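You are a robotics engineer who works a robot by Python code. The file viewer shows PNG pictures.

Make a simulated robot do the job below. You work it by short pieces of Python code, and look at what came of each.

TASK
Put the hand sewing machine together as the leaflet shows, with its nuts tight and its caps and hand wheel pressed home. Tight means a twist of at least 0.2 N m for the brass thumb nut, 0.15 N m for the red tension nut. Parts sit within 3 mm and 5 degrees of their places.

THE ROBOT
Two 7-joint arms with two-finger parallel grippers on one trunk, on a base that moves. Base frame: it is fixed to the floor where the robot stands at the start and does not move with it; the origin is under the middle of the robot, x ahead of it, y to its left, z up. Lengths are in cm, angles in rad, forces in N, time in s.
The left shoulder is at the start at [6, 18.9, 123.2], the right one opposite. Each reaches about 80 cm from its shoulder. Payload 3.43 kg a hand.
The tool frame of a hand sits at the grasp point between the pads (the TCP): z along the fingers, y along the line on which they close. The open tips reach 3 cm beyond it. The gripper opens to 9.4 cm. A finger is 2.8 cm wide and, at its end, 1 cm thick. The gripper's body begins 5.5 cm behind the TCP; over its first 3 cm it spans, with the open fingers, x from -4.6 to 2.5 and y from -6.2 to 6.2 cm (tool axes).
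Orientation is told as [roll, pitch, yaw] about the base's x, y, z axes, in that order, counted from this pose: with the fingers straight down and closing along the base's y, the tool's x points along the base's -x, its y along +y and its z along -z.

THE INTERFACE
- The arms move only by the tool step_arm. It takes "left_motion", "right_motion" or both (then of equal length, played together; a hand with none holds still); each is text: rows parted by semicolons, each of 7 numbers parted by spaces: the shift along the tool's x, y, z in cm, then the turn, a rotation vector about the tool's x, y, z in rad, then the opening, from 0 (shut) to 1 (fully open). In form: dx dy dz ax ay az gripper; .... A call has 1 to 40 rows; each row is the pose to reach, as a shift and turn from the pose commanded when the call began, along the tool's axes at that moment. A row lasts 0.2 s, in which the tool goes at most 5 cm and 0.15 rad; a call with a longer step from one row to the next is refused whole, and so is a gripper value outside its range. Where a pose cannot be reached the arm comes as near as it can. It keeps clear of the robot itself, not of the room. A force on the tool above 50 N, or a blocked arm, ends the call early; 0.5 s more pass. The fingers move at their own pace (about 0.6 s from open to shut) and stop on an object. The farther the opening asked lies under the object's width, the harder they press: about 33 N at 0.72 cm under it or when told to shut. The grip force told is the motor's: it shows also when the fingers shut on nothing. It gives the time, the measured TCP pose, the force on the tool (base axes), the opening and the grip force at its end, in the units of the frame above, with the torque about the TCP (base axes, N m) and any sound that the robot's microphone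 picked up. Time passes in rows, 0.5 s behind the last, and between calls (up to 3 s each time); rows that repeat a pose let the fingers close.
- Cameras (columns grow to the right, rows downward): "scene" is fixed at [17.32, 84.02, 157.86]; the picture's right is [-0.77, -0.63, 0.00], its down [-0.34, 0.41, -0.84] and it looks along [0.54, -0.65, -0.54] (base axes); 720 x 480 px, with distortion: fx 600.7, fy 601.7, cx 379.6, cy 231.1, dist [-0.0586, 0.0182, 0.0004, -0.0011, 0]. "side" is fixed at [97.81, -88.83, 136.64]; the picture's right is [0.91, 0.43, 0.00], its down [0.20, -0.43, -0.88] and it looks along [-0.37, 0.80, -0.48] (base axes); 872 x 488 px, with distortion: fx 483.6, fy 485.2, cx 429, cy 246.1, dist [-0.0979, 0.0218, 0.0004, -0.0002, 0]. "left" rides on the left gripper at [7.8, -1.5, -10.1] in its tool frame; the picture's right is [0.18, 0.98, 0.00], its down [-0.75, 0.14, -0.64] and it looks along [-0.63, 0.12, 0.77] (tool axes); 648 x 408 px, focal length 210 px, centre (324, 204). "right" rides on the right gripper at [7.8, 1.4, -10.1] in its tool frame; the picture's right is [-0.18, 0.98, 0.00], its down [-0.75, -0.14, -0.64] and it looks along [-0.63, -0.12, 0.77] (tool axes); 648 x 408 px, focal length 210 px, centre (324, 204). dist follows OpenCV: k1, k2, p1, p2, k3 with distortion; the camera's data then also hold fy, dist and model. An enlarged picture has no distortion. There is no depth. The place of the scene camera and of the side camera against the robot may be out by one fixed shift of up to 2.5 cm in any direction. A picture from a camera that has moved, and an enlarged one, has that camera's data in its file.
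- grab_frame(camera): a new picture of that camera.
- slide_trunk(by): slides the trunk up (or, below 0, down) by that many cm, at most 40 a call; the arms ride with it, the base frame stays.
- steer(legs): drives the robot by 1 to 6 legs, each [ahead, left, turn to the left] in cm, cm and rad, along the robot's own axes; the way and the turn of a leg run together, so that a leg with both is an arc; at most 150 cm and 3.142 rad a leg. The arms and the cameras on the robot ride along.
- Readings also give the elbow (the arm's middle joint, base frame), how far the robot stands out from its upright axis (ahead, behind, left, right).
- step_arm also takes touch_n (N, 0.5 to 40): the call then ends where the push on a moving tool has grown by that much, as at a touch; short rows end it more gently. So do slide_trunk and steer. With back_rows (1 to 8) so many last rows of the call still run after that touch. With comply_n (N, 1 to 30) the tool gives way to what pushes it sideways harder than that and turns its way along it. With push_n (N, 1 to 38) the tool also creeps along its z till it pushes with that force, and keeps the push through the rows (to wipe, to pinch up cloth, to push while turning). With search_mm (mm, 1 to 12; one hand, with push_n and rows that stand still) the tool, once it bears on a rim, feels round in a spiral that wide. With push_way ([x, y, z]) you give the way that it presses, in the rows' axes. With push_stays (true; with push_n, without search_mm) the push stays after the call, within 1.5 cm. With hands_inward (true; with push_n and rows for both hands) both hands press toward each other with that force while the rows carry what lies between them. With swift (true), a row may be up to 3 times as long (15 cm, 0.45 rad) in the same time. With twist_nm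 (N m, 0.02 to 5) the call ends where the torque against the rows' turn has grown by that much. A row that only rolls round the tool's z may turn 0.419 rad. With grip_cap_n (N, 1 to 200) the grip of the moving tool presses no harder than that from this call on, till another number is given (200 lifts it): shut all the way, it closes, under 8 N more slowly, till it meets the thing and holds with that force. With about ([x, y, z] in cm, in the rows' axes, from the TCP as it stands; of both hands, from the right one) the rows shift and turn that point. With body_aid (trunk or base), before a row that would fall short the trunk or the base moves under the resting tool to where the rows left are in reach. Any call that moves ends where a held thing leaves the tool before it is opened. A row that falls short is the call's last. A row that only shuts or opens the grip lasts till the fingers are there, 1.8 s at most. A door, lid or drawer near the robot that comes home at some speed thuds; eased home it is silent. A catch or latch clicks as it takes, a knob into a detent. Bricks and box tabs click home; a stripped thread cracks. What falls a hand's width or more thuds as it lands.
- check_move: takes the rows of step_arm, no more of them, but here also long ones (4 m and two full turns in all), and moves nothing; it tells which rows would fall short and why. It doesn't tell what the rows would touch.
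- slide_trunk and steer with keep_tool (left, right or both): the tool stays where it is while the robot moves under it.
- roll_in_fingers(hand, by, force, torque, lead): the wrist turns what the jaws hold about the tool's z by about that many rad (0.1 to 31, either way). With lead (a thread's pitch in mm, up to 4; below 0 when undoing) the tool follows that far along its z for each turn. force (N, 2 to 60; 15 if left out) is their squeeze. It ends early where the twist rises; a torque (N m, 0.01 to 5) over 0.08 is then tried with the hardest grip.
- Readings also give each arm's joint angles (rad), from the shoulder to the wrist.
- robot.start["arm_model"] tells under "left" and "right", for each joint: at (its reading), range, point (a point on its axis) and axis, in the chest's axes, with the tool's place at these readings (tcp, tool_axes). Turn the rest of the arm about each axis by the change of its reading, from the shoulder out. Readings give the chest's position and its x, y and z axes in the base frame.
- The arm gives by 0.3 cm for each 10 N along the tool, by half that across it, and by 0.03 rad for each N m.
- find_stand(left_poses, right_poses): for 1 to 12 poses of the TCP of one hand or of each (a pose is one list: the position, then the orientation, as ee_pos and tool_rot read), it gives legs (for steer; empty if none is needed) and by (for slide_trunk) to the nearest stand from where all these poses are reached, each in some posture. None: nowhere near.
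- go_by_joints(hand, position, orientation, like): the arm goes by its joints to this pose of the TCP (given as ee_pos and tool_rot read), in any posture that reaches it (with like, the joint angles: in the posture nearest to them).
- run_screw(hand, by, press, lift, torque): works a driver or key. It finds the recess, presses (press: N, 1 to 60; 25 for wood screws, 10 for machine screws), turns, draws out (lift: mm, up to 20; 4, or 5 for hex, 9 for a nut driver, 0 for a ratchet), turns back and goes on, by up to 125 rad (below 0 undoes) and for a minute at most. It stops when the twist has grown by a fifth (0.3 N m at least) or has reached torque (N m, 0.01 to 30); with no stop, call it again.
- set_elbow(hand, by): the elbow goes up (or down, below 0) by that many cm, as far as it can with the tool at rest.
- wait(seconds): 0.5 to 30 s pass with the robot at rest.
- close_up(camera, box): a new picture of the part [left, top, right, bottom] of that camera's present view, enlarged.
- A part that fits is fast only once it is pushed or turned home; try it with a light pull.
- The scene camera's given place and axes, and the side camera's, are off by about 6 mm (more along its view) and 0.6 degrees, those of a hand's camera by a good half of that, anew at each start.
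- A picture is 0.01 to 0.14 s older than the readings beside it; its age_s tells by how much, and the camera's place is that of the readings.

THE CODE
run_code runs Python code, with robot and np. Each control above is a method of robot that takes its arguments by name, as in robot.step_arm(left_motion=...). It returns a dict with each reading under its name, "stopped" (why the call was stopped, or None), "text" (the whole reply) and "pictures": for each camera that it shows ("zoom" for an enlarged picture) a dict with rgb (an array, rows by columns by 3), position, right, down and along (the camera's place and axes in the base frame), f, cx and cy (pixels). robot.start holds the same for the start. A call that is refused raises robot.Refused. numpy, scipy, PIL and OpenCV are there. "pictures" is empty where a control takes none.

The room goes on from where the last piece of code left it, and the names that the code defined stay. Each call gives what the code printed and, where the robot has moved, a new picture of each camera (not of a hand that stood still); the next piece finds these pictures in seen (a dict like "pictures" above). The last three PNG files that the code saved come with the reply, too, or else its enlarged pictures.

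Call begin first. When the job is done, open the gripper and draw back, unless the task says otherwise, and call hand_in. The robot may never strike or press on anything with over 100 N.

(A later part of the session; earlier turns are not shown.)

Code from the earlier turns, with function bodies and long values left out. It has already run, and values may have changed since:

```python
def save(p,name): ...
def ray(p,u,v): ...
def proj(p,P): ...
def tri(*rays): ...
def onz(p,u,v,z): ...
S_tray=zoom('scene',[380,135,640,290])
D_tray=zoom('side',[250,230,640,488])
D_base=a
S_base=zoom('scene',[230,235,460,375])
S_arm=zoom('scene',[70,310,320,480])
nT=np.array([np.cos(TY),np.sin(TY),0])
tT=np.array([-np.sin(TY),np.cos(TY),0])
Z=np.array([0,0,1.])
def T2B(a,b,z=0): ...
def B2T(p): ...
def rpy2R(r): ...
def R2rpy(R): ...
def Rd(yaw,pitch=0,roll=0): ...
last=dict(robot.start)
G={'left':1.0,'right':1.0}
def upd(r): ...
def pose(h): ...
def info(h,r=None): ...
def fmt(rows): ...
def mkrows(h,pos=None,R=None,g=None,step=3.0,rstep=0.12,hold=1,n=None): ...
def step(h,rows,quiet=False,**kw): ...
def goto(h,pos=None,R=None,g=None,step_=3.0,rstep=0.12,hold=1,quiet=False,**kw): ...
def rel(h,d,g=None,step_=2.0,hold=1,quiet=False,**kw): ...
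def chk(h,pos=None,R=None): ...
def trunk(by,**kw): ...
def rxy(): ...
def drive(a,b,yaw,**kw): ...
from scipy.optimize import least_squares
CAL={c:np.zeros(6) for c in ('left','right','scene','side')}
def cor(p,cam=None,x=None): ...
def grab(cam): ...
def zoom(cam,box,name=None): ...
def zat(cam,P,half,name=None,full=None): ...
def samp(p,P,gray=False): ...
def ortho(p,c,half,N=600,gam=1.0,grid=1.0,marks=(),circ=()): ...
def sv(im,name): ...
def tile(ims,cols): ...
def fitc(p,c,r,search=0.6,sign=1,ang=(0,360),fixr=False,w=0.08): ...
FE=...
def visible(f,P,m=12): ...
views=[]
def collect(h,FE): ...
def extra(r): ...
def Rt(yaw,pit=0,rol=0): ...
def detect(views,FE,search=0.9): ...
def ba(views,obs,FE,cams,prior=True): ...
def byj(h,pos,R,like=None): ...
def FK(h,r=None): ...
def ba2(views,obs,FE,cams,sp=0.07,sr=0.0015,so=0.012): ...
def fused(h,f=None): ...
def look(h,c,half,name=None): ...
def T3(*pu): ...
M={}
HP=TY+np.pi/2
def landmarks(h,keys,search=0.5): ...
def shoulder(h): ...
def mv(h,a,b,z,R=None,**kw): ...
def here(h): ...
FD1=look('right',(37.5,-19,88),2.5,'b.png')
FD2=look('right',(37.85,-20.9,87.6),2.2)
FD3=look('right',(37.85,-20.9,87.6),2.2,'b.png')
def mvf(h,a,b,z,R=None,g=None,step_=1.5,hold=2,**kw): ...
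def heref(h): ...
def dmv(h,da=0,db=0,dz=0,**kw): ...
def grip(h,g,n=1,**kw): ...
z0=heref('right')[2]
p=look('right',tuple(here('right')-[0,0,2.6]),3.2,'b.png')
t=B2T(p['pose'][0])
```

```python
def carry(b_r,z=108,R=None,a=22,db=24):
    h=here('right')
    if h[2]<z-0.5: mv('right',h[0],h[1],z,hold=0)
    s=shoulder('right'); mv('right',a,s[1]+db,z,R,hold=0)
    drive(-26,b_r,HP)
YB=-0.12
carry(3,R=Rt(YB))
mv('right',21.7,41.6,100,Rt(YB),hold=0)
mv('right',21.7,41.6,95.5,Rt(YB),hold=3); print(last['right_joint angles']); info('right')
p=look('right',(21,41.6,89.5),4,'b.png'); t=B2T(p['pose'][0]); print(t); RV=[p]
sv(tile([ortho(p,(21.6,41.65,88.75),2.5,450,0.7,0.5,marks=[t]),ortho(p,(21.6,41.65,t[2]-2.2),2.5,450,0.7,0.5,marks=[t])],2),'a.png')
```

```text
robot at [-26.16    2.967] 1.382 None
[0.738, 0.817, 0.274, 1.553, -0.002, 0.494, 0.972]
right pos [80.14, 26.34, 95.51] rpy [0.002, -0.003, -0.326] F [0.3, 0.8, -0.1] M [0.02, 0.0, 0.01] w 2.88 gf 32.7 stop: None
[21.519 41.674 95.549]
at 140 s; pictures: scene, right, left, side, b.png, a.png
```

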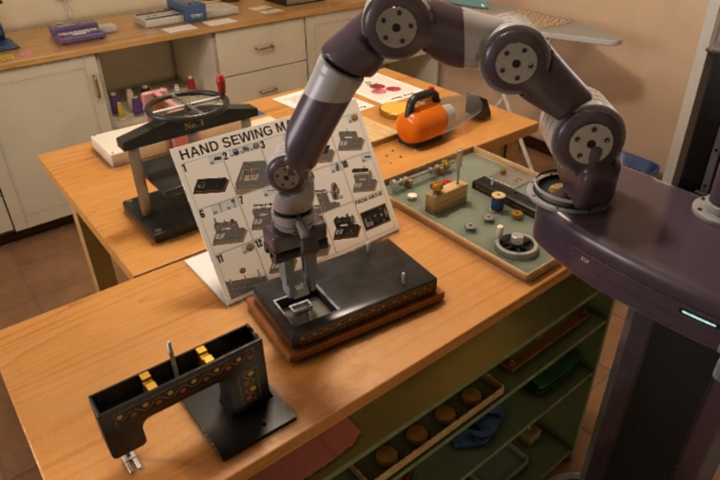

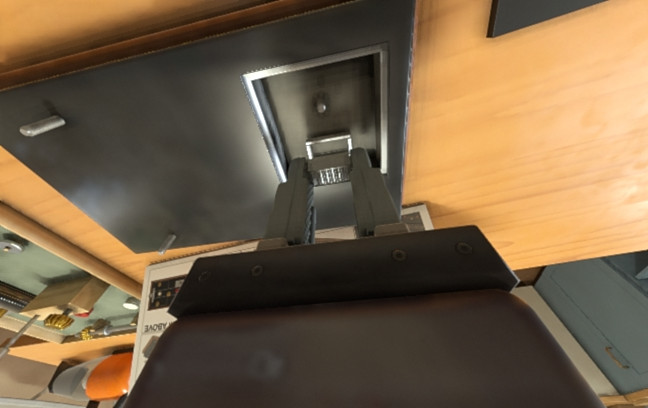

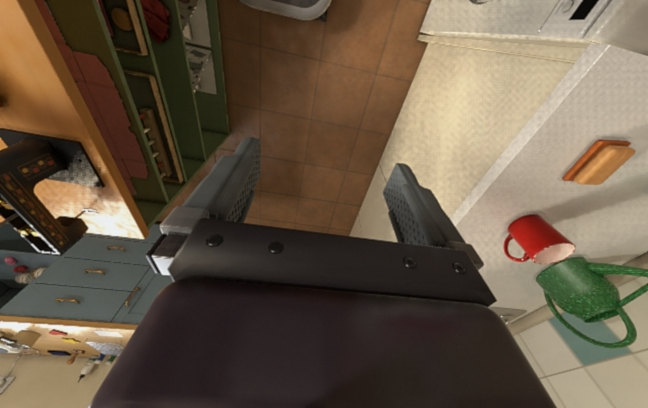

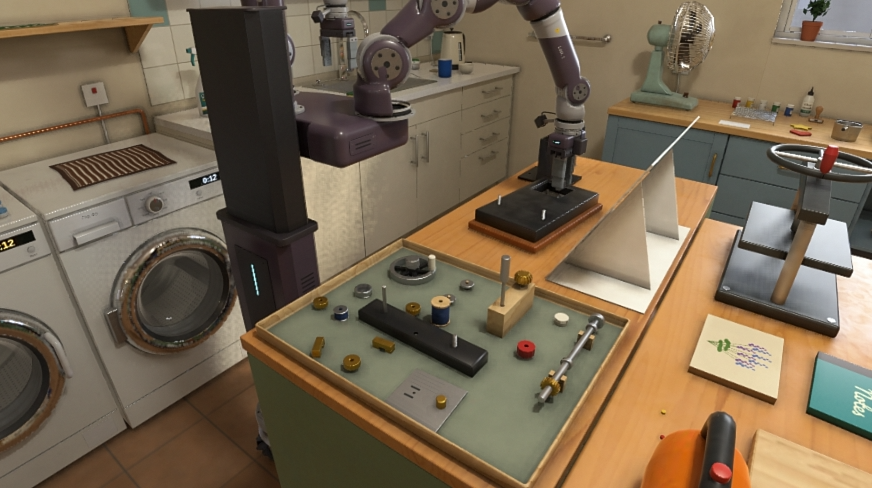

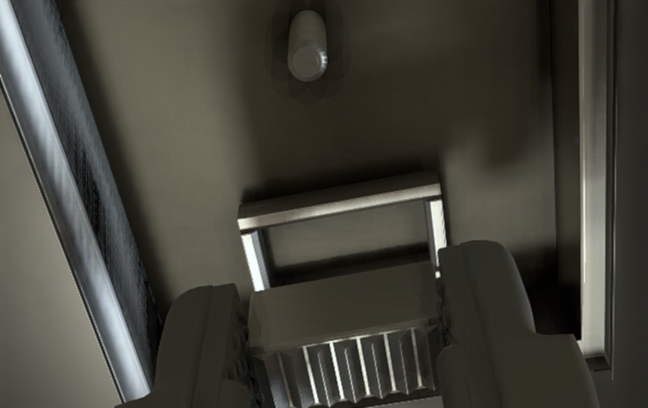

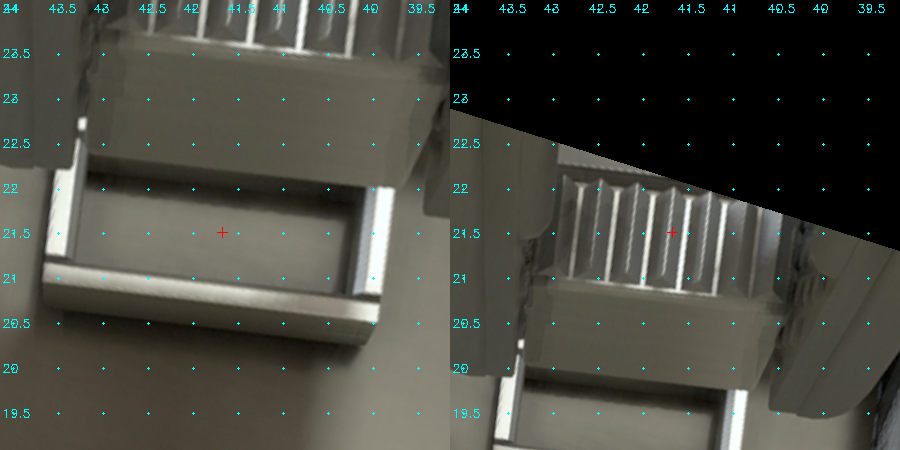

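```python
def down(h,dist,touch=2.5,step_=0.15,**kw):
    n=int(np.ceil(dist/step_)); n=min(n,40)
    R=pose(h)[1]; d=R.T@(-Z*dist)
    r=step(h,[list(d*i/n)+[0,0,0,G[h]] for i in range(1,n+1)],quiet=True,touch_n=touch,**kw)
    print('at',heref(h),'F',r[h+'_ft_force'],'touched' if r['stopped'] else 'free'); return r
def extra(r):
    std=('time_s','left_','right_','trunk travel','robot x','stands out','chest ','at ','right joints allow','left joints allow')
    ls=[l for l in r['text'].split('\n') if not l.startswith(std) and 'changed by as much as was asked' not in l]
    if ls: print('  >>',' | '.join(ls))
def step(h,rows,quiet=False,**kw):
    r=upd(robot.step_arm(**{h+'_motion':fmt(rows)},**kw)); G[h]=rows[-1][6]
    if not quiet: info(h,r)
    elif r['stopped']: print('  stop:',r['stopped'][:90])
    extra(r)
    return r
mvf('right',21.8,41.68,93.4,Rt(YB),touch_n=3,step_=0.5)
p=look('right',(21.3,41.6,89.3),3.2,'b.png'); t=B2T(p['pose'][0]); print(t)
sv(tile([ortho(p,(21.6,41.65,88.75),2.5,450,0.6,0.5,marks=[t]),ortho(p,(21.6,41.65,t[2]-4.0),2.5,450,0.6,0.5,marks=[t])],2),'a.png')
```

```text
[21.832 41.491 93.49 ]
at 142 s; pictures: scene, right, side, b.png, a.png
```

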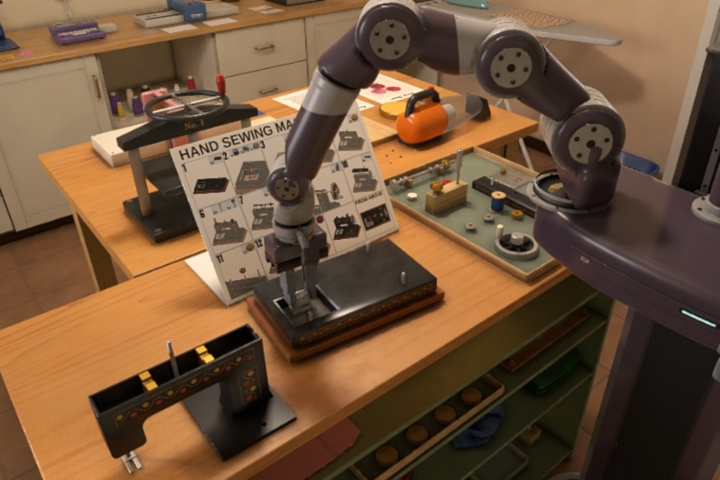

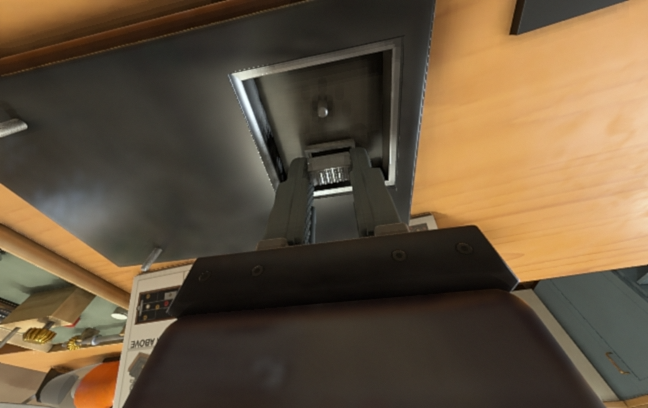

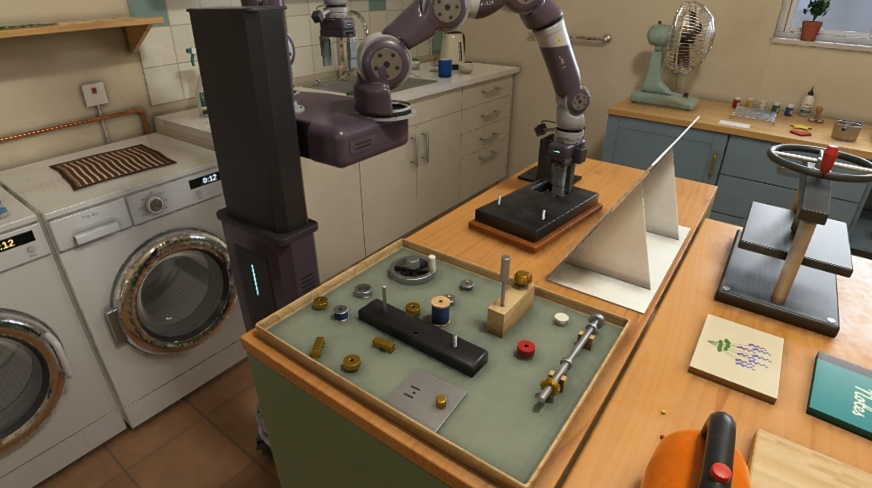

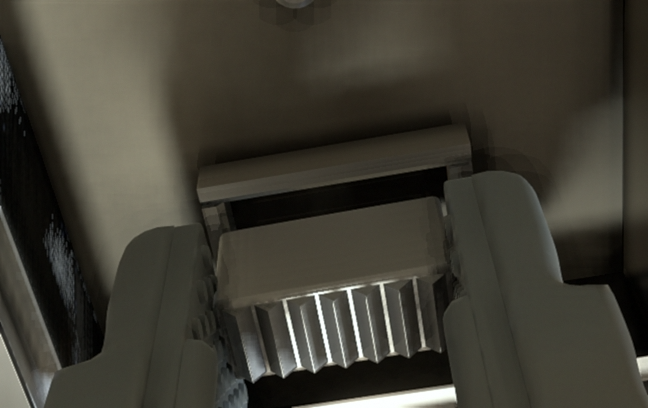

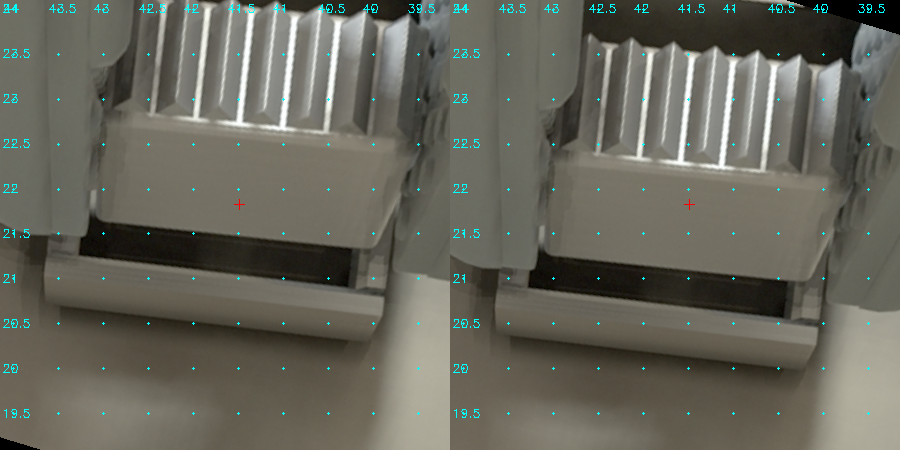

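```python
dmv('right',0.02,0.21,0,hold=2); print(heref('right'))
down('right',1.9,3.0,0.1)
p=look('right',(21.3,41.6,89.3),3.2,'b.png'); t=B2T(p['pose'][0]); print(t); info('right')
```

```text
[21.911 41.707 93.415]
  stop: stopped in row 7 (right hand): the force on the tool changed by as much as was asked; the 
at [21.79  41.708 92.887] F [-1.3, -1.0, 0.0] touched
[21.79  41.708 92.887]
right pos [80.46, 26.33, 92.88] rpy [0.0, -0.002, -0.318] F [-1.3, -1.0, 0.0] M [-0.04, -0.01, -0.03] w 2.88 gf 32.3 stop: stopped in row 7 (right hand): the force on the tool changed by as much as was asked; the commanded pose now lies on the row's line, as far along as the tool got
at 145 s; pictures: scene, right, side, b.png
```

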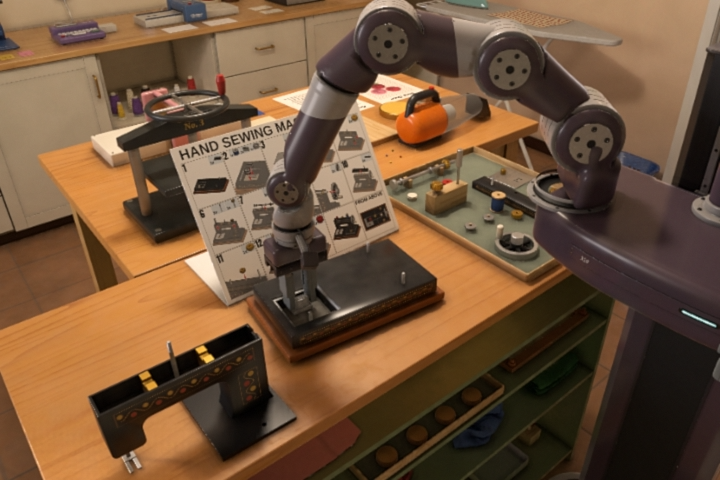

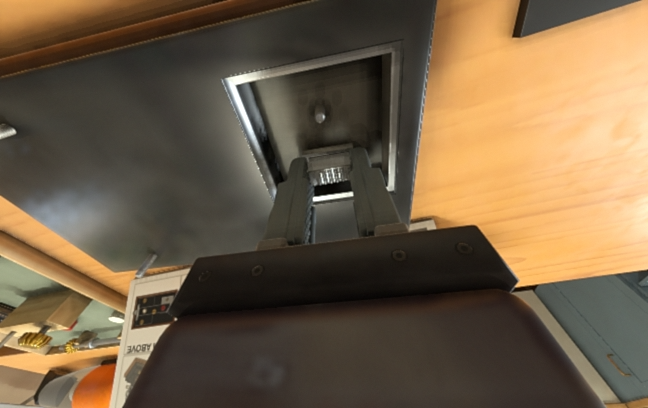

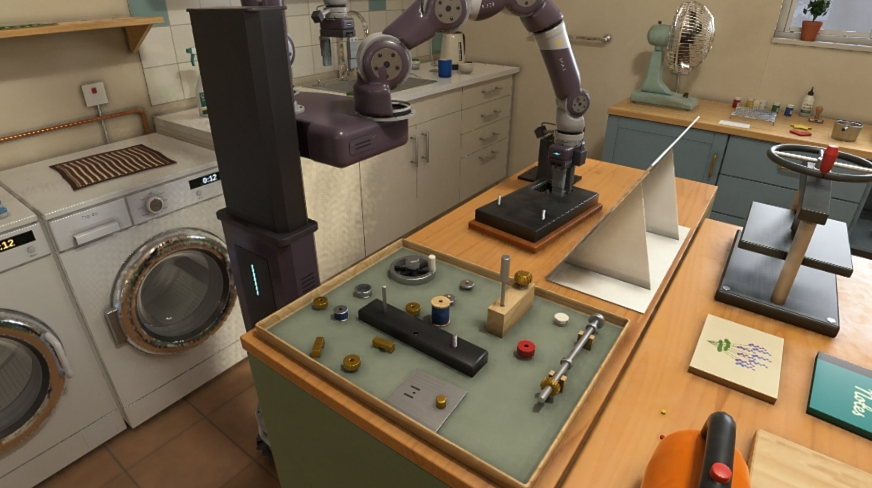

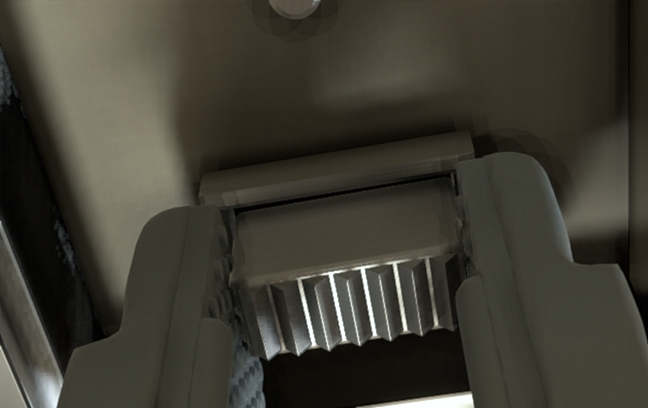

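```python
dmv('right',-0.08,-0.03,0,hold=1)
down('right',1.3,4.0,0.1)
p=look('right',(21.3,41.6,89.3),3.2,'b.png'); t=B2T(p['pose'][0]); print(t)
```

```text
stop: stopped in row 8 (right hand): the force on the tool changed by as much as was asked; the 
at [21.791 41.652 92.387] F [-1.6, -1.2, 1.4] touched
[21.791 41.652 92.387]
at 147 s; pictures: scene, right, side, b.png
```

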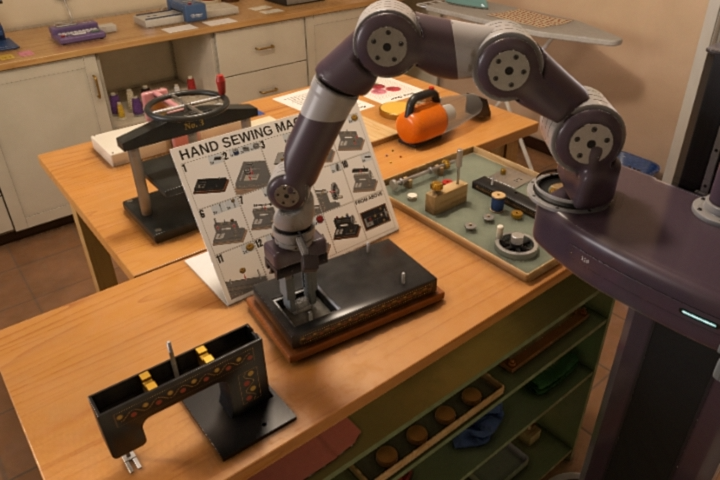

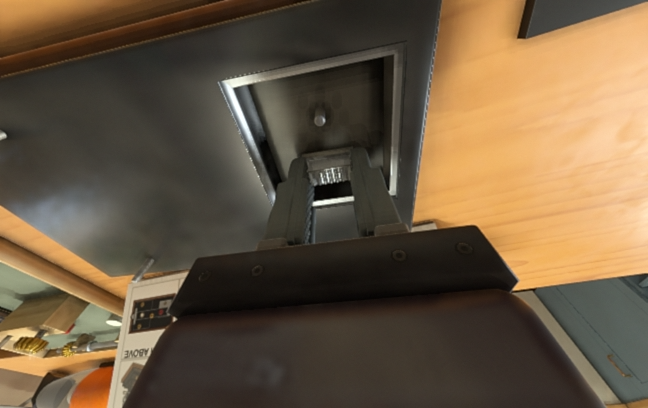

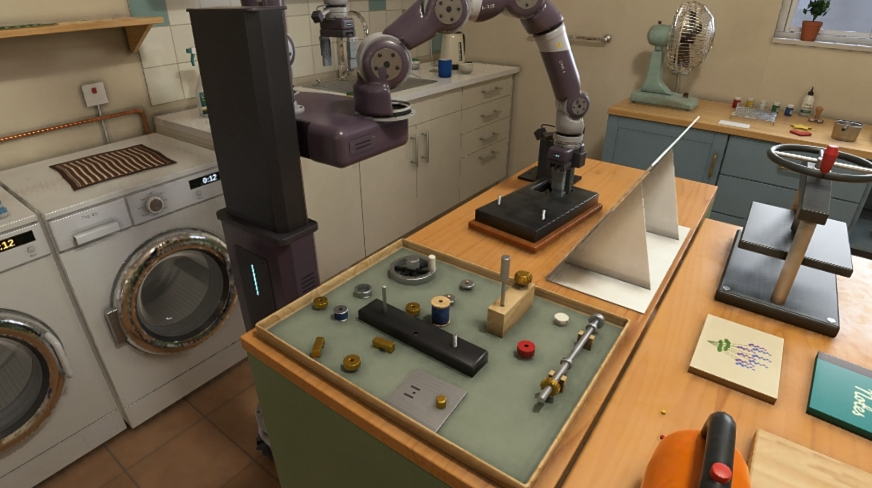

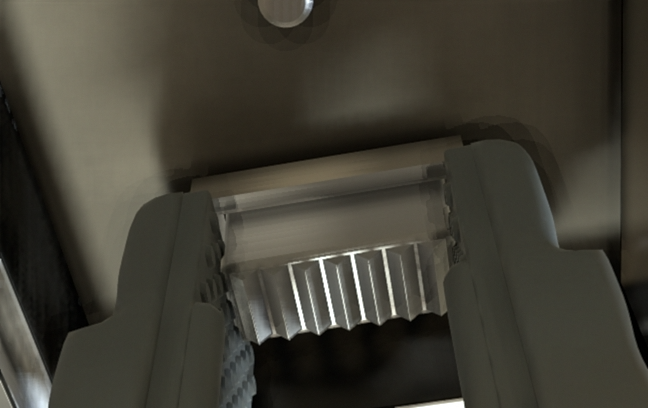

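```python
dmv('right',-0.06,-0.03,0,hold=1)
down('right',0.8,5.0,0.08)
r=upd(robot.wait(seconds=0.6)); info('right')
p=look('right',(21.3,41.6,89.3),3.2,'b.png'); t=B2T(p['pose'][0]); print(t)
```

```text
stop: stopped in row 5 (right hand): the force on the tool changed by as much as was asked; the 
at [21.768 41.634 92.388] F [0.2, -0.1, 1.0] touched
right pos [80.41, 26.3, 92.34] rpy [0.003, -0.002, -0.318] F [-0.4, 0.3, 0.9] M [0.07, 0.01, 0.01] w 2.88 gf 32.4 stop: None
[21.759 41.63  92.38 ]
at 150 s; pictures: scene, side, b.png
```

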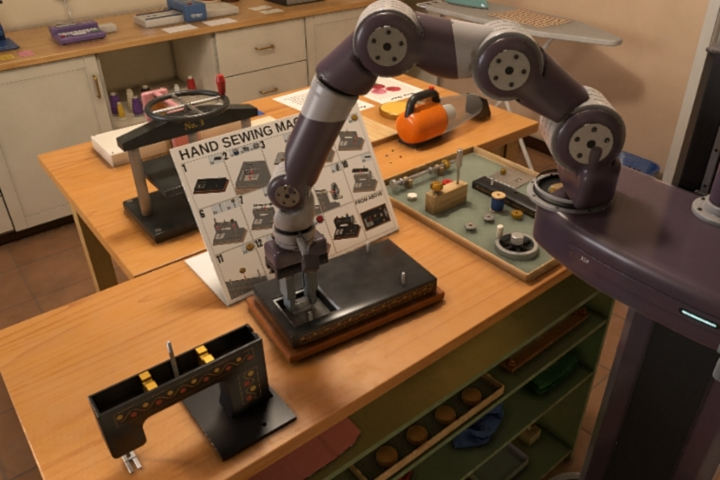

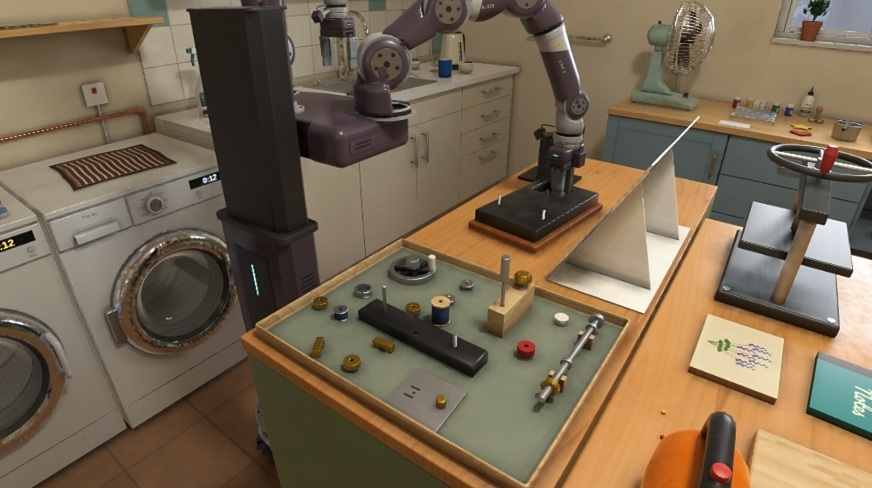

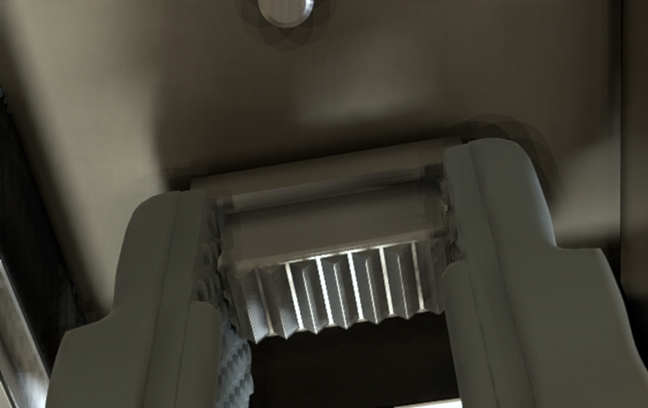

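```python
grip('right',0.42,1,quiet=True); dmv('right',dz=4,step_=1)
mv('right',18,42,97,Rt(0),g=0.8,hold=3); RV=[look('right',(19.6,41.8,89.5),5,'a.png')]
mv('right',19.5,41,97,Rt(1.45),hold=3); RV.append(look('right',(19.6,41.8,89.5),5,'b.png'))
mv('right',19.5,42,99,Rt(0),hold=0)
mv('right',19.5,42,98,Rt(-1.3),hold=3); RV.append(look('right',(19.6,41.8,89.5),5,'c.png')); print(last['right_joint angles'])
```

```text
[0.693, 0.705, 0.332, 1.578, -0.005, 0.525, 2.192]
at 162 s; pictures: scene, right, side, a.png, b.png, c.png
```

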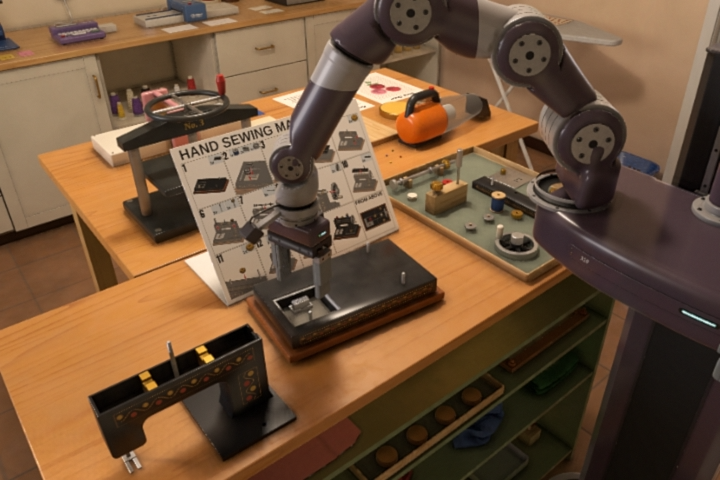

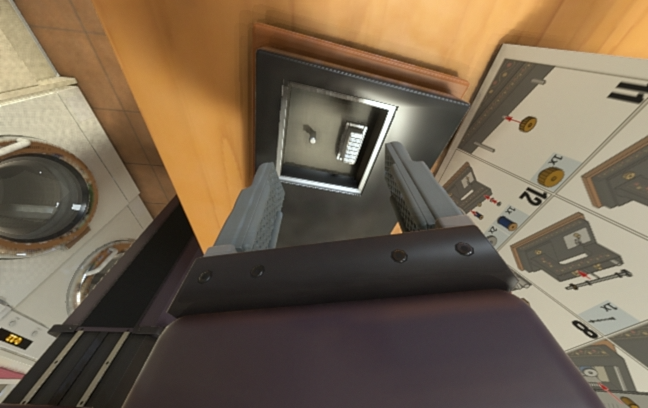

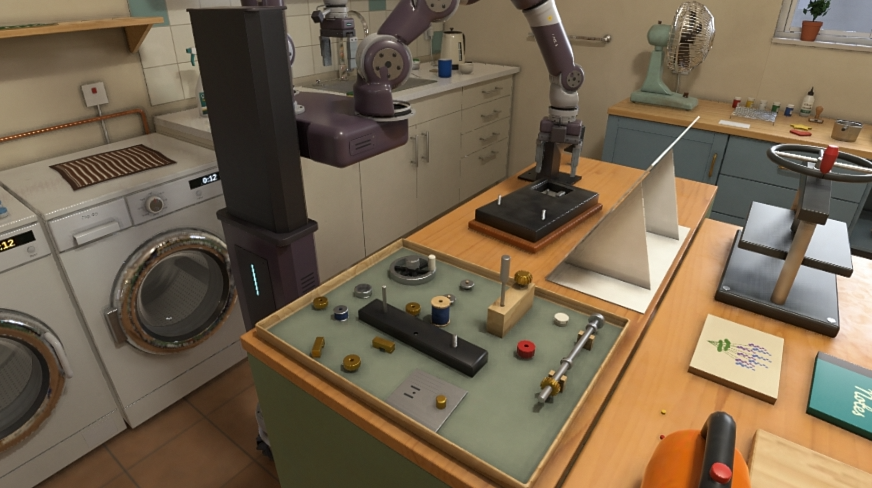

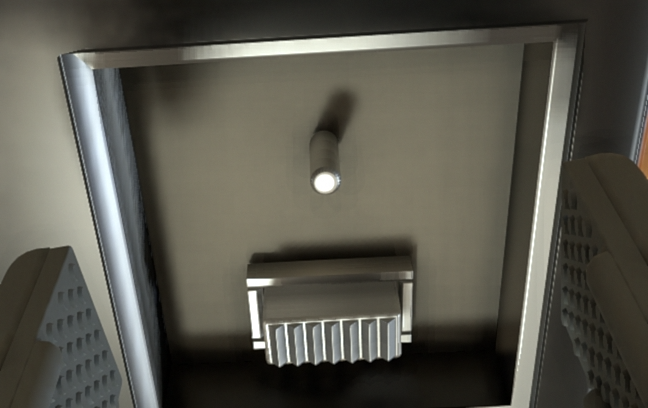

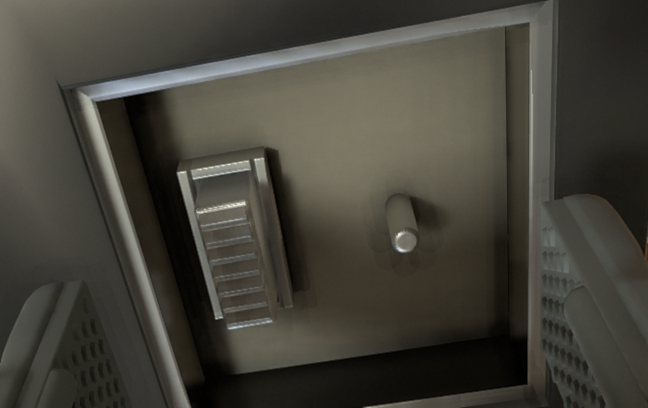

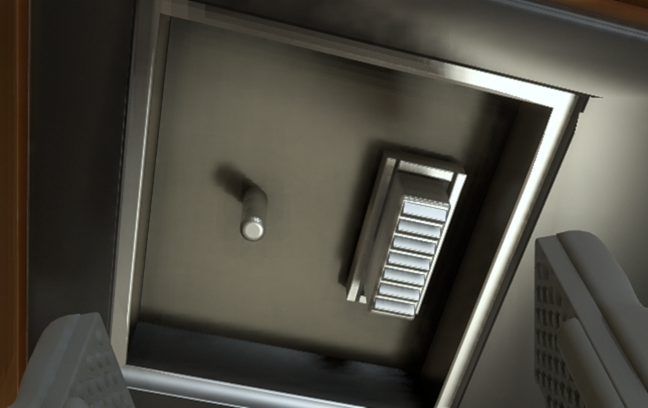

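```python
A_,B_,C_=RV
for k,l in {'pin':[(A_,(325,182)),(B_,(405,241)),(C_,(253,229))],
 'pk--':[(A_,(247,279)),(B_,(265,157)),(C_,(347,300))],'pk-+':[(A_,(413,271)),(B_,(293,307)),(C_,(386,157))],
 'dog-+':[(A_,(401,316)),(B_,(273,320)),(C_,(404,196))],
 'ld--':[(A_,(93,68)),(B_,(530,22)),(C_,(126,366))],'ld-+':[(A_,(555,41)),(B_,(527,384)),(C_,(160,11))],'ld++':[(A_,(514,406)),(C_,(552,107))],
 'top-+':[(A_,(586,19)),(C_,(140,-15))],'top++':[(C_,(601,97)),(C_,(601,97))][:1]+[(A_,(541,430))],'top--':[(A_,(58,55)),(B_,(556,-3))],'fl++':[(A_,(494,348)),(B_,(205,376))]}.items():
    M[k],res=T3(*l); print(k,M[k],res)
print('ld+-',B2T(onz(B_,95,101,M['ld--'][2])), 'top+-',B2T(onz(B_,57,80,M['ld--'][2]+0.4)))
mv('right',20,36,101,Rt(0),hold=0)
mv('right',20.5,25.5,100,Rt(0),hold=3); print(last['right_joint angles'])
ST={'near':[look('right',(12.8,26.9,92),2.5)],'far':[look('right',(24.6,25.5,92),2.5)]}
mv('right',19,27,100,Rt(1.45),hold=3)
ST['near'].append(look('right',(12.8,26.9,92),2.5));ST['far'].append(look('right',(24.6,25.5,92),2.5))
sv(tile([ortho(p,c,2,320,0.7,0.5) for k,c in (('near',(12.8,26.9,93)),('far',(24.6,25.5,93))) for p in ST[k]],2),'a.png')
```

```text
pin [18.009 42.123 90.094] [0.056 0.071 0.018]
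pk-- [20.506 39.95  88.966] [0.084 0.106 0.03 ]
pk-+ [20.95  43.638 88.978] [0.073 0.064 0.015]
dog-+ [21.321 43.217 90.092] [0.096 0.093 0.005]
ld-- [15.019 38.426 90.48 ] [0.087 0.093 0.06 ]
ld-+ [15.995 46.436 90.417] [0.062 0.071 0.02 ]
ld++ [23.843 45.519 90.706] [0.005 0.005]
top-+ [15.678 46.905 90.733] [0.027 0.027]
top++ [24.556 45.973 90.973] [0.132 0.132]
top-- [14.578 38.047 90.821] [0.066 0.066]
fl++ [23.956 45.42  88.208] [0.059 0.059]
ld+- [22.915 37.391 90.48 ] top+- [23.287 36.755 90.88 ]
[1.049, 0.403, 0.469, 1.96, -0.017, 0.311, 0.546]
at 169 s; pictures: scene, right, side, a.png
```

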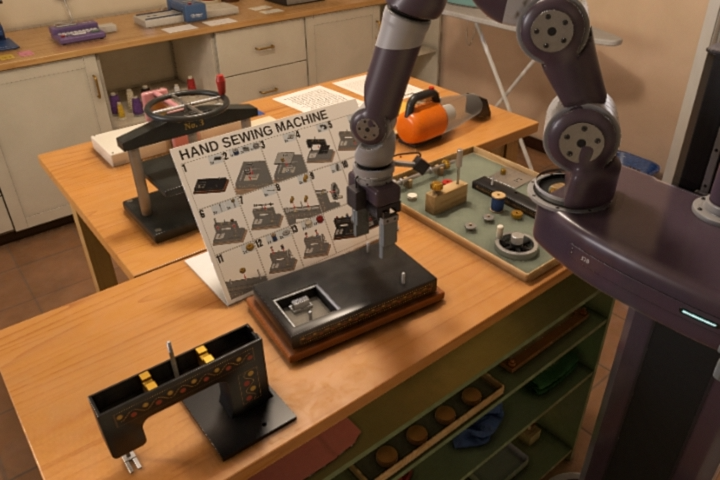

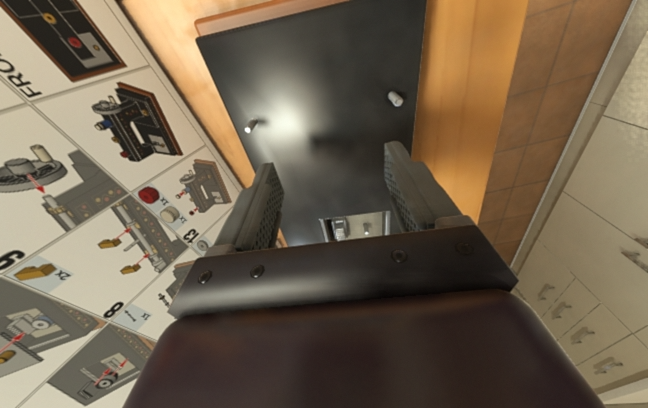

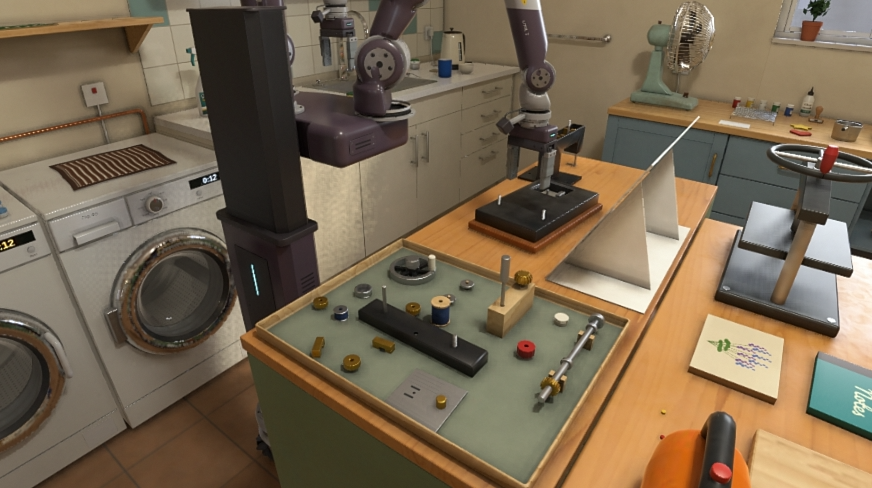

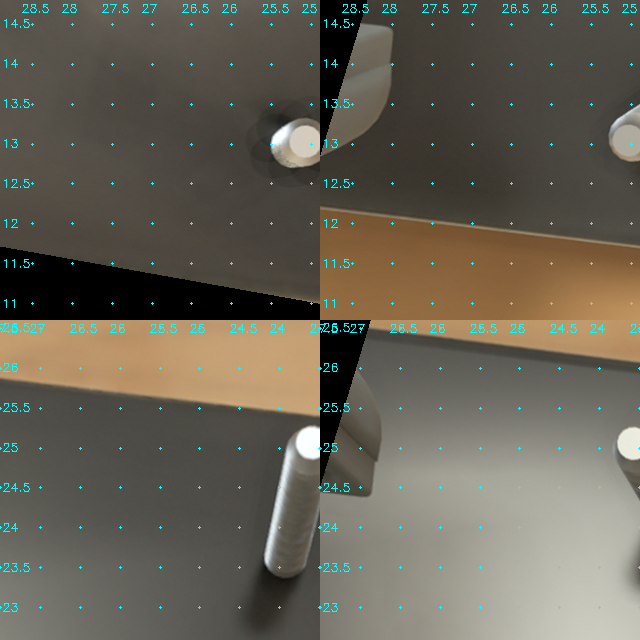

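```python
def tric(ps,c,r,sign,search=0.5,**kw):
    "triangulate a level circle's centre from several pictures"
    c=np.array(c,float)
    for it in range(2):
        rs=[];fs=[]
        for p in ps:
            f=fitc(p,c,r,search if it==0 else 0.2,sign,**kw); fs.append(f); P=T2B(f[0],f[1],c[2]); d=P-p['position']; rs.append((p['position'],d/np.linalg.norm(d)))
        P,res=tri(*rs); c=B2T(P)
    print(c,'res',res,'r',[round(f[2],3) for f in fs],'score',[round(f[4],2) for f in fs]); return c
M['studN']=tric(ST['near'],(13.03,25.1,93),0.2,-1,0.3); M['studF']=tric(ST['far'],(25.05,23.6,93),0.2,-1,0.3)
M['pin']=tric(RV,M['pin'],0.18,-1,0.3)
def calfix(cam,items):
    def res(x):
        out=[]
        for p,uv,P in items:
            q=cor(p,cam,x); P=T2B(*P); out+=list((proj(q,P)-uv)/q['f']*((P-q['position'])@q['along']))
        return np.r_[out,x[:3]*0.06/2,x[3:]*0.06/0.012]
    s=least_squares(res,CAL[cam],loss='soft_l1',f_scale=0.08); CAL[cam]=s.x; print(cam,s.x,np.round(s.fun[:-6],2))
Sx=[(S_tray,(323,191),FE['spool'][:3]),(S_tray,(375,242),FE['nutC'][:3]),(S_tray,(526,249),FE['bobbin'][:3]),(S_tray,(376,303),FE['hub'][:3]),(S_base,(542,141),M['studN']),(S_base,(432,46),M['studF']),(S_base,(252,260),M['pin'])]
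Dx=[(D_tray,(426,129),FE['spool'][:3]),(D_tray,(375,138),FE['nutC'][:3]),(D_tray,(243,144),FE['bobbin'][:3]),(D_tray,(375,53),FE['hub'][:3]),(D_base,(300,282),M['studN']),(D_base,(443,327),M['studF']),(D_base,(456,263),M['pin'])]
calfix('scene',Sx); calfix('side',Dx)
S_tray,S_base,S_arm=[cor(p,'scene') for p in (S_tray,S_base,S_arm)]; D_tray,D_base=[cor(p,'side') for p in (D_tray,D_base)]
pts={'needlebar':((220,70),(544,50)),'spoolpin':((441,173),(323,104)),'tenspin':((308,145),(452,192)),'nutA':((579,276),(206,128)),'nutB':((480,180),(263,237)),'handle':((329,279),(410,49)),'disc1':((247,275),(474,95)),'disc2':((297,251),(444,121)),'white':((88,194),(647,158)),'red':((183,157),(583,211)),'knob':((338,123),(427,308)),'bevel':((154,164),(576,82)),'crank':((36,166),(715,164)),'shaftend':((203,102),(611,313)),'gear':((180,110),(628,289))}
for k,(a,b) in pts.items(): M[k],res=T3((S_tray,a),(D_tray,b)); print(k,M[k],res)
for k,(a,b) in {'armstud':((292,90),(531,38)),'foothole':((559,318),(397,209)),'footcorner':((647,297),(359,219))}.items(): M[k],res=T3((S_arm,a),(D_base,b)); print(k,M[k],res)
```

```text
[13.026 25.068 92.975] res [0.006 0.006] r [np.float64(0.201), np.float64(0.219)] score [np.float64(0.8), np.float64(0.82)]
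[25.075 23.585 92.978] res [0.008 0.008] r [np.float64(0.205), np.float64(0.203)] score [np.float64(0.99), np.float64(0.99)]
[18.014 42.107 90.127] res [0.044 0.069 0.029] r [np.float64(0.202), np.float64(0.237), np.float64(0.199)] score [np.float64(0.92), np.float64(0.54), np.float64(0.81)]
scene [0.845 0.849 1.393 0.01  0.01  0.005] [ 0.06  0.07 -0.05 -0.07  0.02 -0.05 -0.04  0.05  0.05  0.07 -0.02 -0.01 -0.01 -0.05]
side [ 0.232  1.191 -0.818  0.004 -0.003  0.003] [-0.03 -0.04  0.05  0.06  0.02  0.03 -0.02 -0.09 -0.09 -0.03  0.01  0.06  0.04  0.  ]
needlebar [ 33.735 -10.733  99.801] [0.019 0.019]
spoolpin [ 17.47  -20.531  93.355] [0.075 0.075]
tenspin [ 31.571 -20.798  90.395] [0.011 0.011]
nutA [  5.344 -23.973  87.734] [0.016 0.016]
nutB [ 20.595 -31.709  87.648] [0. 0.]
handle [15.04  -4.139 90.638] [0.023 0.023]
disc1 [22.767 -3.63  87.597] [0.019 0.019]
disc2 [22.853 -9.498 87.645] [0.203 0.203]
white [41.228 -3.164 87.512] [0.009 0.009]
red [ 40.15  -13.927  88.052] [0.044 0.044]
knob [ 35.857 -30.351  87.996] [0.002 0.002]
bevel [33.828 -3.682 93.229] [0.063 0.063]
crank [46.828 -1.868 88.516] [0.055 0.055]
shaftend [ 46.859 -23.281  88.353] [0.069 0.069]
gear [ 46.919 -20.306  88.352] [0.016 0.016]
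armstud [ 12.072  67.963 102.152] [0.001 0.001]
foothole [ 4.472 59.647 86.747] [0.043 0.043]
footcorner [ 2.759 55.31  86.67 ] [0.051 0.051]
at 169 s; pictures: none, as the robot has not moved
```

```python
def stand_b(a,b,r=41): return b-np.sqrt(max(r*r-(a+7.1)**2,0))-6
def fetch_pos(a,b,R,z=108,r=41,g=None):
    carry(stand_b(a,b,r),z=z,R=R)
    mv('right',a,b,z,R,hold=0,g=g)
c=FE['case']
fetch_pos(c[0],c[1],Rt(0),g=0.5)
mv('right',c[0],c[1],94,Rt(0),hold=3); print(last['right_joint angles'])
p=look('right',(c[0],c[1],87),2.5); print(fitc(p,c[:3],0.33,0.3,1))
CS=[p]+[v['z']['case'] for v in views[:8] if 'case' in v['z']]
sv(tile([ortho(cor(q),(c[0],c[1],87.65),2,300,0.7,0.5,circ=[(c[0],c[1],1.55),(c[0],c[1],1.25)]) for q in CS[:6]],3),'a.png')
```

```text
robot at [-26.005 -61.331] 1.377 None
[0.393, 0.777, 0.394, 1.524, 0.007, 0.442, 1.171]
[  8.586 -16.512   0.335   0.      1.   ]
at 181 s; pictures: scene, right, left, side, a.png
```

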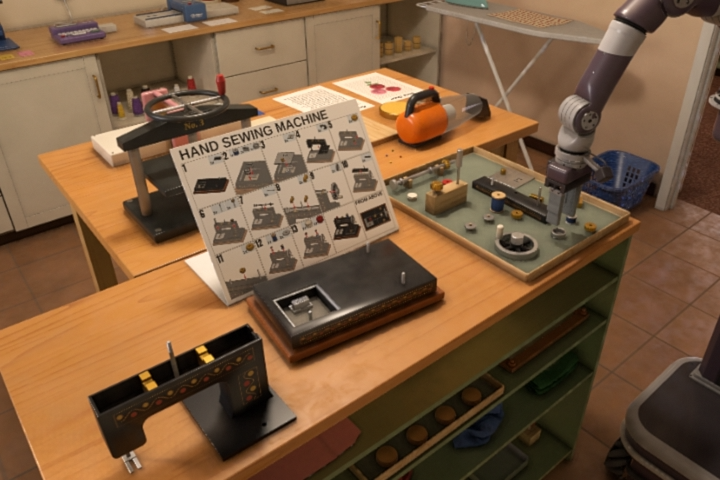

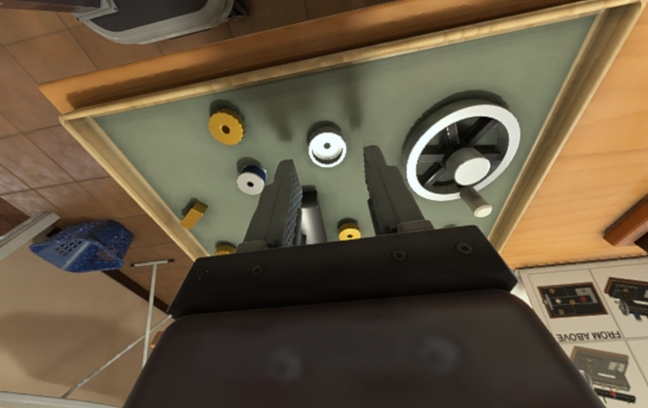

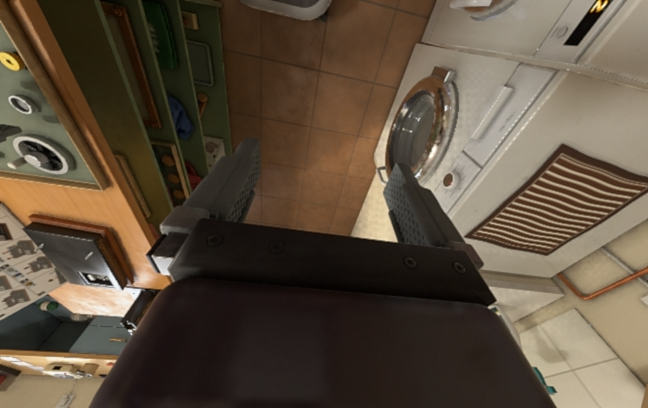

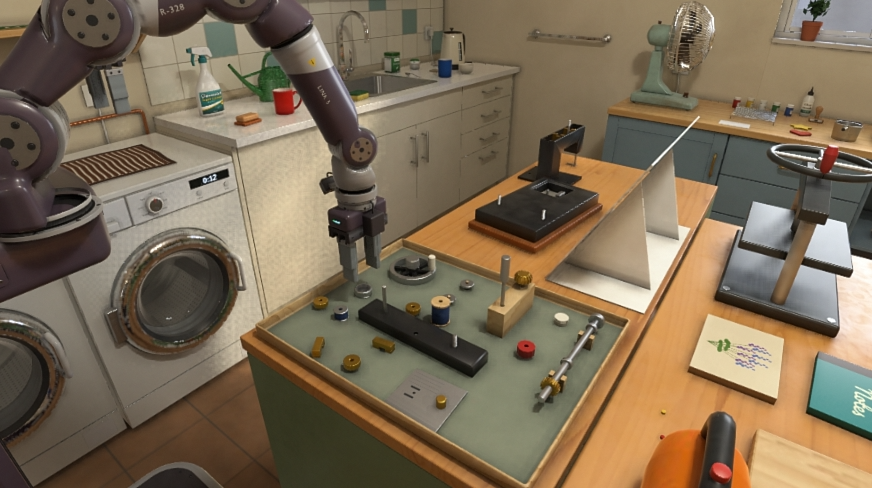

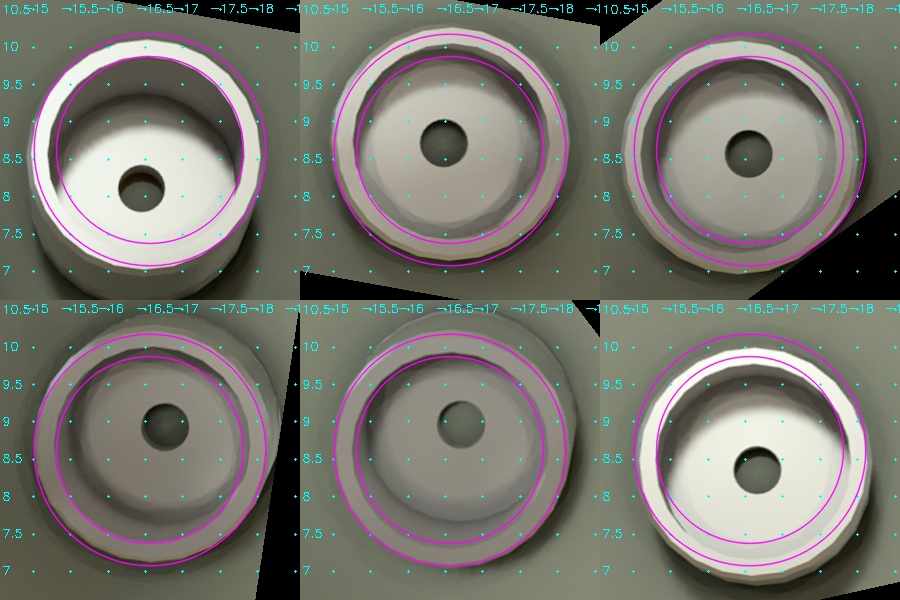

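```python
def held_circle(h,dz,r,sign,name=None,search=0.35,half=2.2,**kw):
    "fit a level circle on the held part, dz below the TCP; returns offset in tool axes"
    t=here(h); p=look(h,(t[0],t[1],t[2]-dz),half+0.3); t=B2T(p['pose'][0]); f=fitc(p,(t[0],t[1],t[2]-dz),r,search,sign,**kw)
    off=p['pose'][1].T@(T2B(f[0],f[1],t[2]-dz)-p['pose'][0])
    if name: sv(ortho(p,(t[0],t[1],t[2]-dz),half,400,0.7,0.5,marks=[t],circ=[f[:3]]),name)
    print('held offset',off,'r,rms,score',f[2:]); return off
mvf('right',c[0],c[1],89.7,Rt(0),touch_n=4); print(heref('right'))
grip('right',0.22); zg=heref('right')[2]; print(zg)
dmv('right',dz=2,step_=1); dmv('right',dz=4,hold=3); info('right')
off=held_circle('right',zg-86.61,0.335,1,'a.png')
off2=held_circle('right',zg-87.6,1.28,1,'b.png',search=0.2)
```

```text
[  8.573 -16.696  89.656]
right pos [56.02, -28.4, 89.65] rpy [0.001, 0.003, -0.198] F [-0.1, 0.1, 0.1] M [0.01, -0.03, 0.01] w 3.05 gf 32.2 stop: None
89.65650235189084
right pos [55.86, -28.39, 95.65] rpy [0.001, 0.003, -0.198] F [0.5, 0.7, 0.0] M [-0.02, -0.02, -0.01] w 3.05 gf 32.4 stop: None
held offset [-0.02   0.056  3.047] r,rms,score [0.337 0.    0.987]
held offset [-0.031  0.057  2.056] r,rms,score [1.317 0.004 0.448]
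at 186 s; pictures: scene, right, side, a.png, b.png
```

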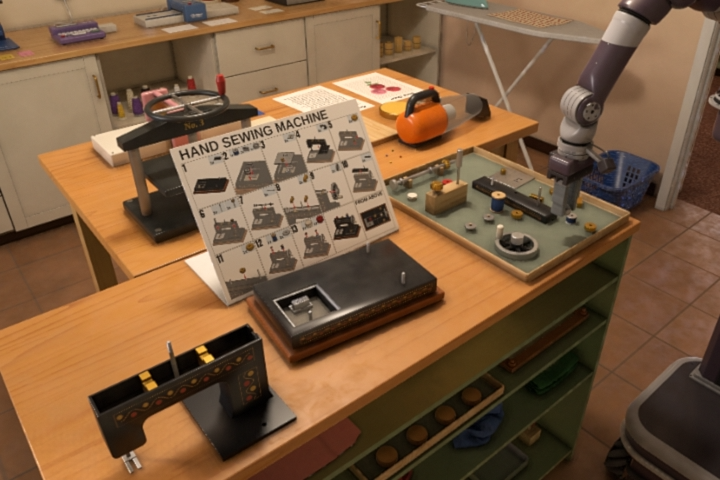

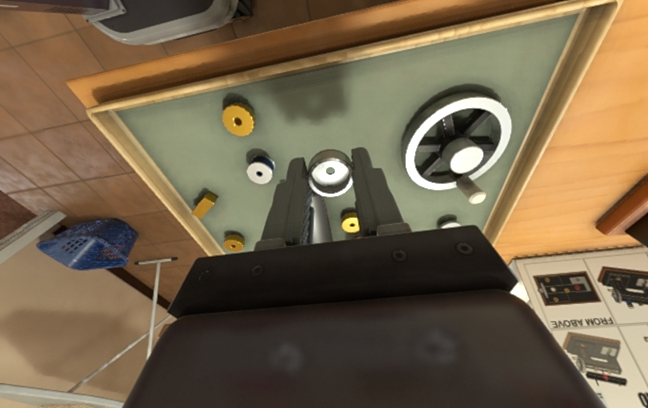

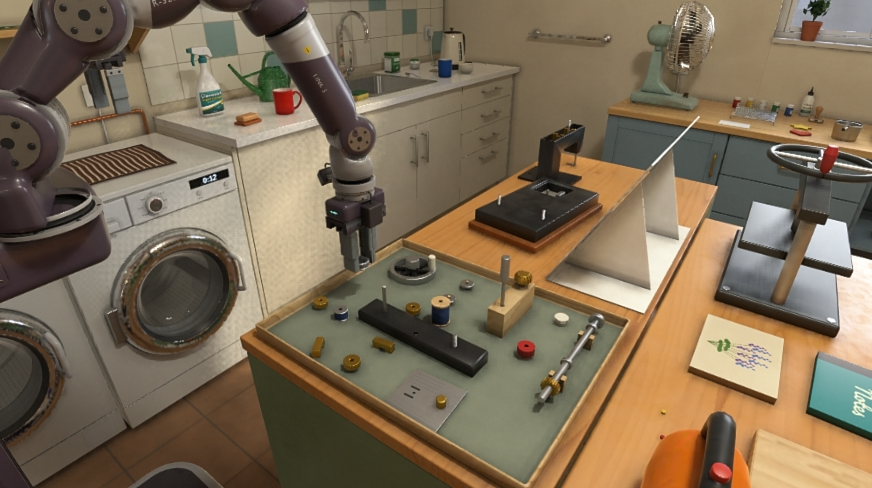

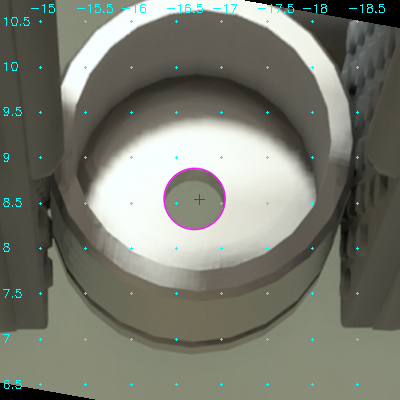

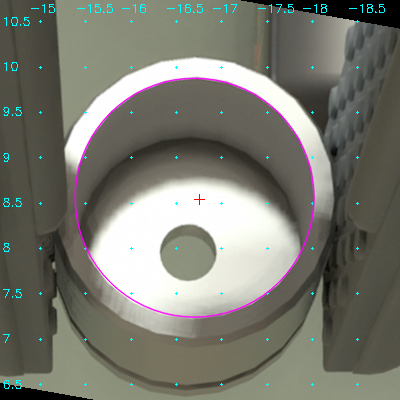

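```python
def servo(h,tgt,R=None,tol=0.06,n=3,**kw):
    tgt=np.array(tgt,float)
    for i in range(n):
        e=tgt-heref(h)
        if i>0 and np.linalg.norm(e[:2])<tol and abs(e[2])<0.12: break
        r=goto(h,pose(h)[0]+(1 if i==0 else 0.8)*(e[0]*nT+e[1]*tT+e[2]*Z),R if i==0 else None,None,1.0,hold=2,quiet=True,**kw)
        if r['stopped']: break
    t=heref(h); print('servo',t,'err',t-tgt); return t
def tcp_for(P,off,R): 
    "bench TCP so that the held point off (tool axes) is at bench point P"
    return B2T(T2B(*P)-R@np.array(off))
R=Rt(YB)
carry(3,R=R); mv('right',18,42,102,R,hold=0); mv('right',18,42,98,R,hold=3)
p=look('right',M['pin'],2); f=fitc(p,M['pin'],0.2,0.3,-1); print(f)
tg=tcp_for((M['pin'][0],M['pin'][1],90.13+0.45),(off[0],off[1],3.3),R)
servo('right',tg,R,touch_n=3)
p=look('right',M['pin'],3,'a.png')
```

```text
robot at [-25.575   2.698] 1.367 None
[17.958 42.044  0.199  0.004  0.969]
servo [17.982 42.049 93.97 ] err [-0.005 -0.006  0.09 ]
at 200 s; pictures: scene, right, left, side, a.png
```

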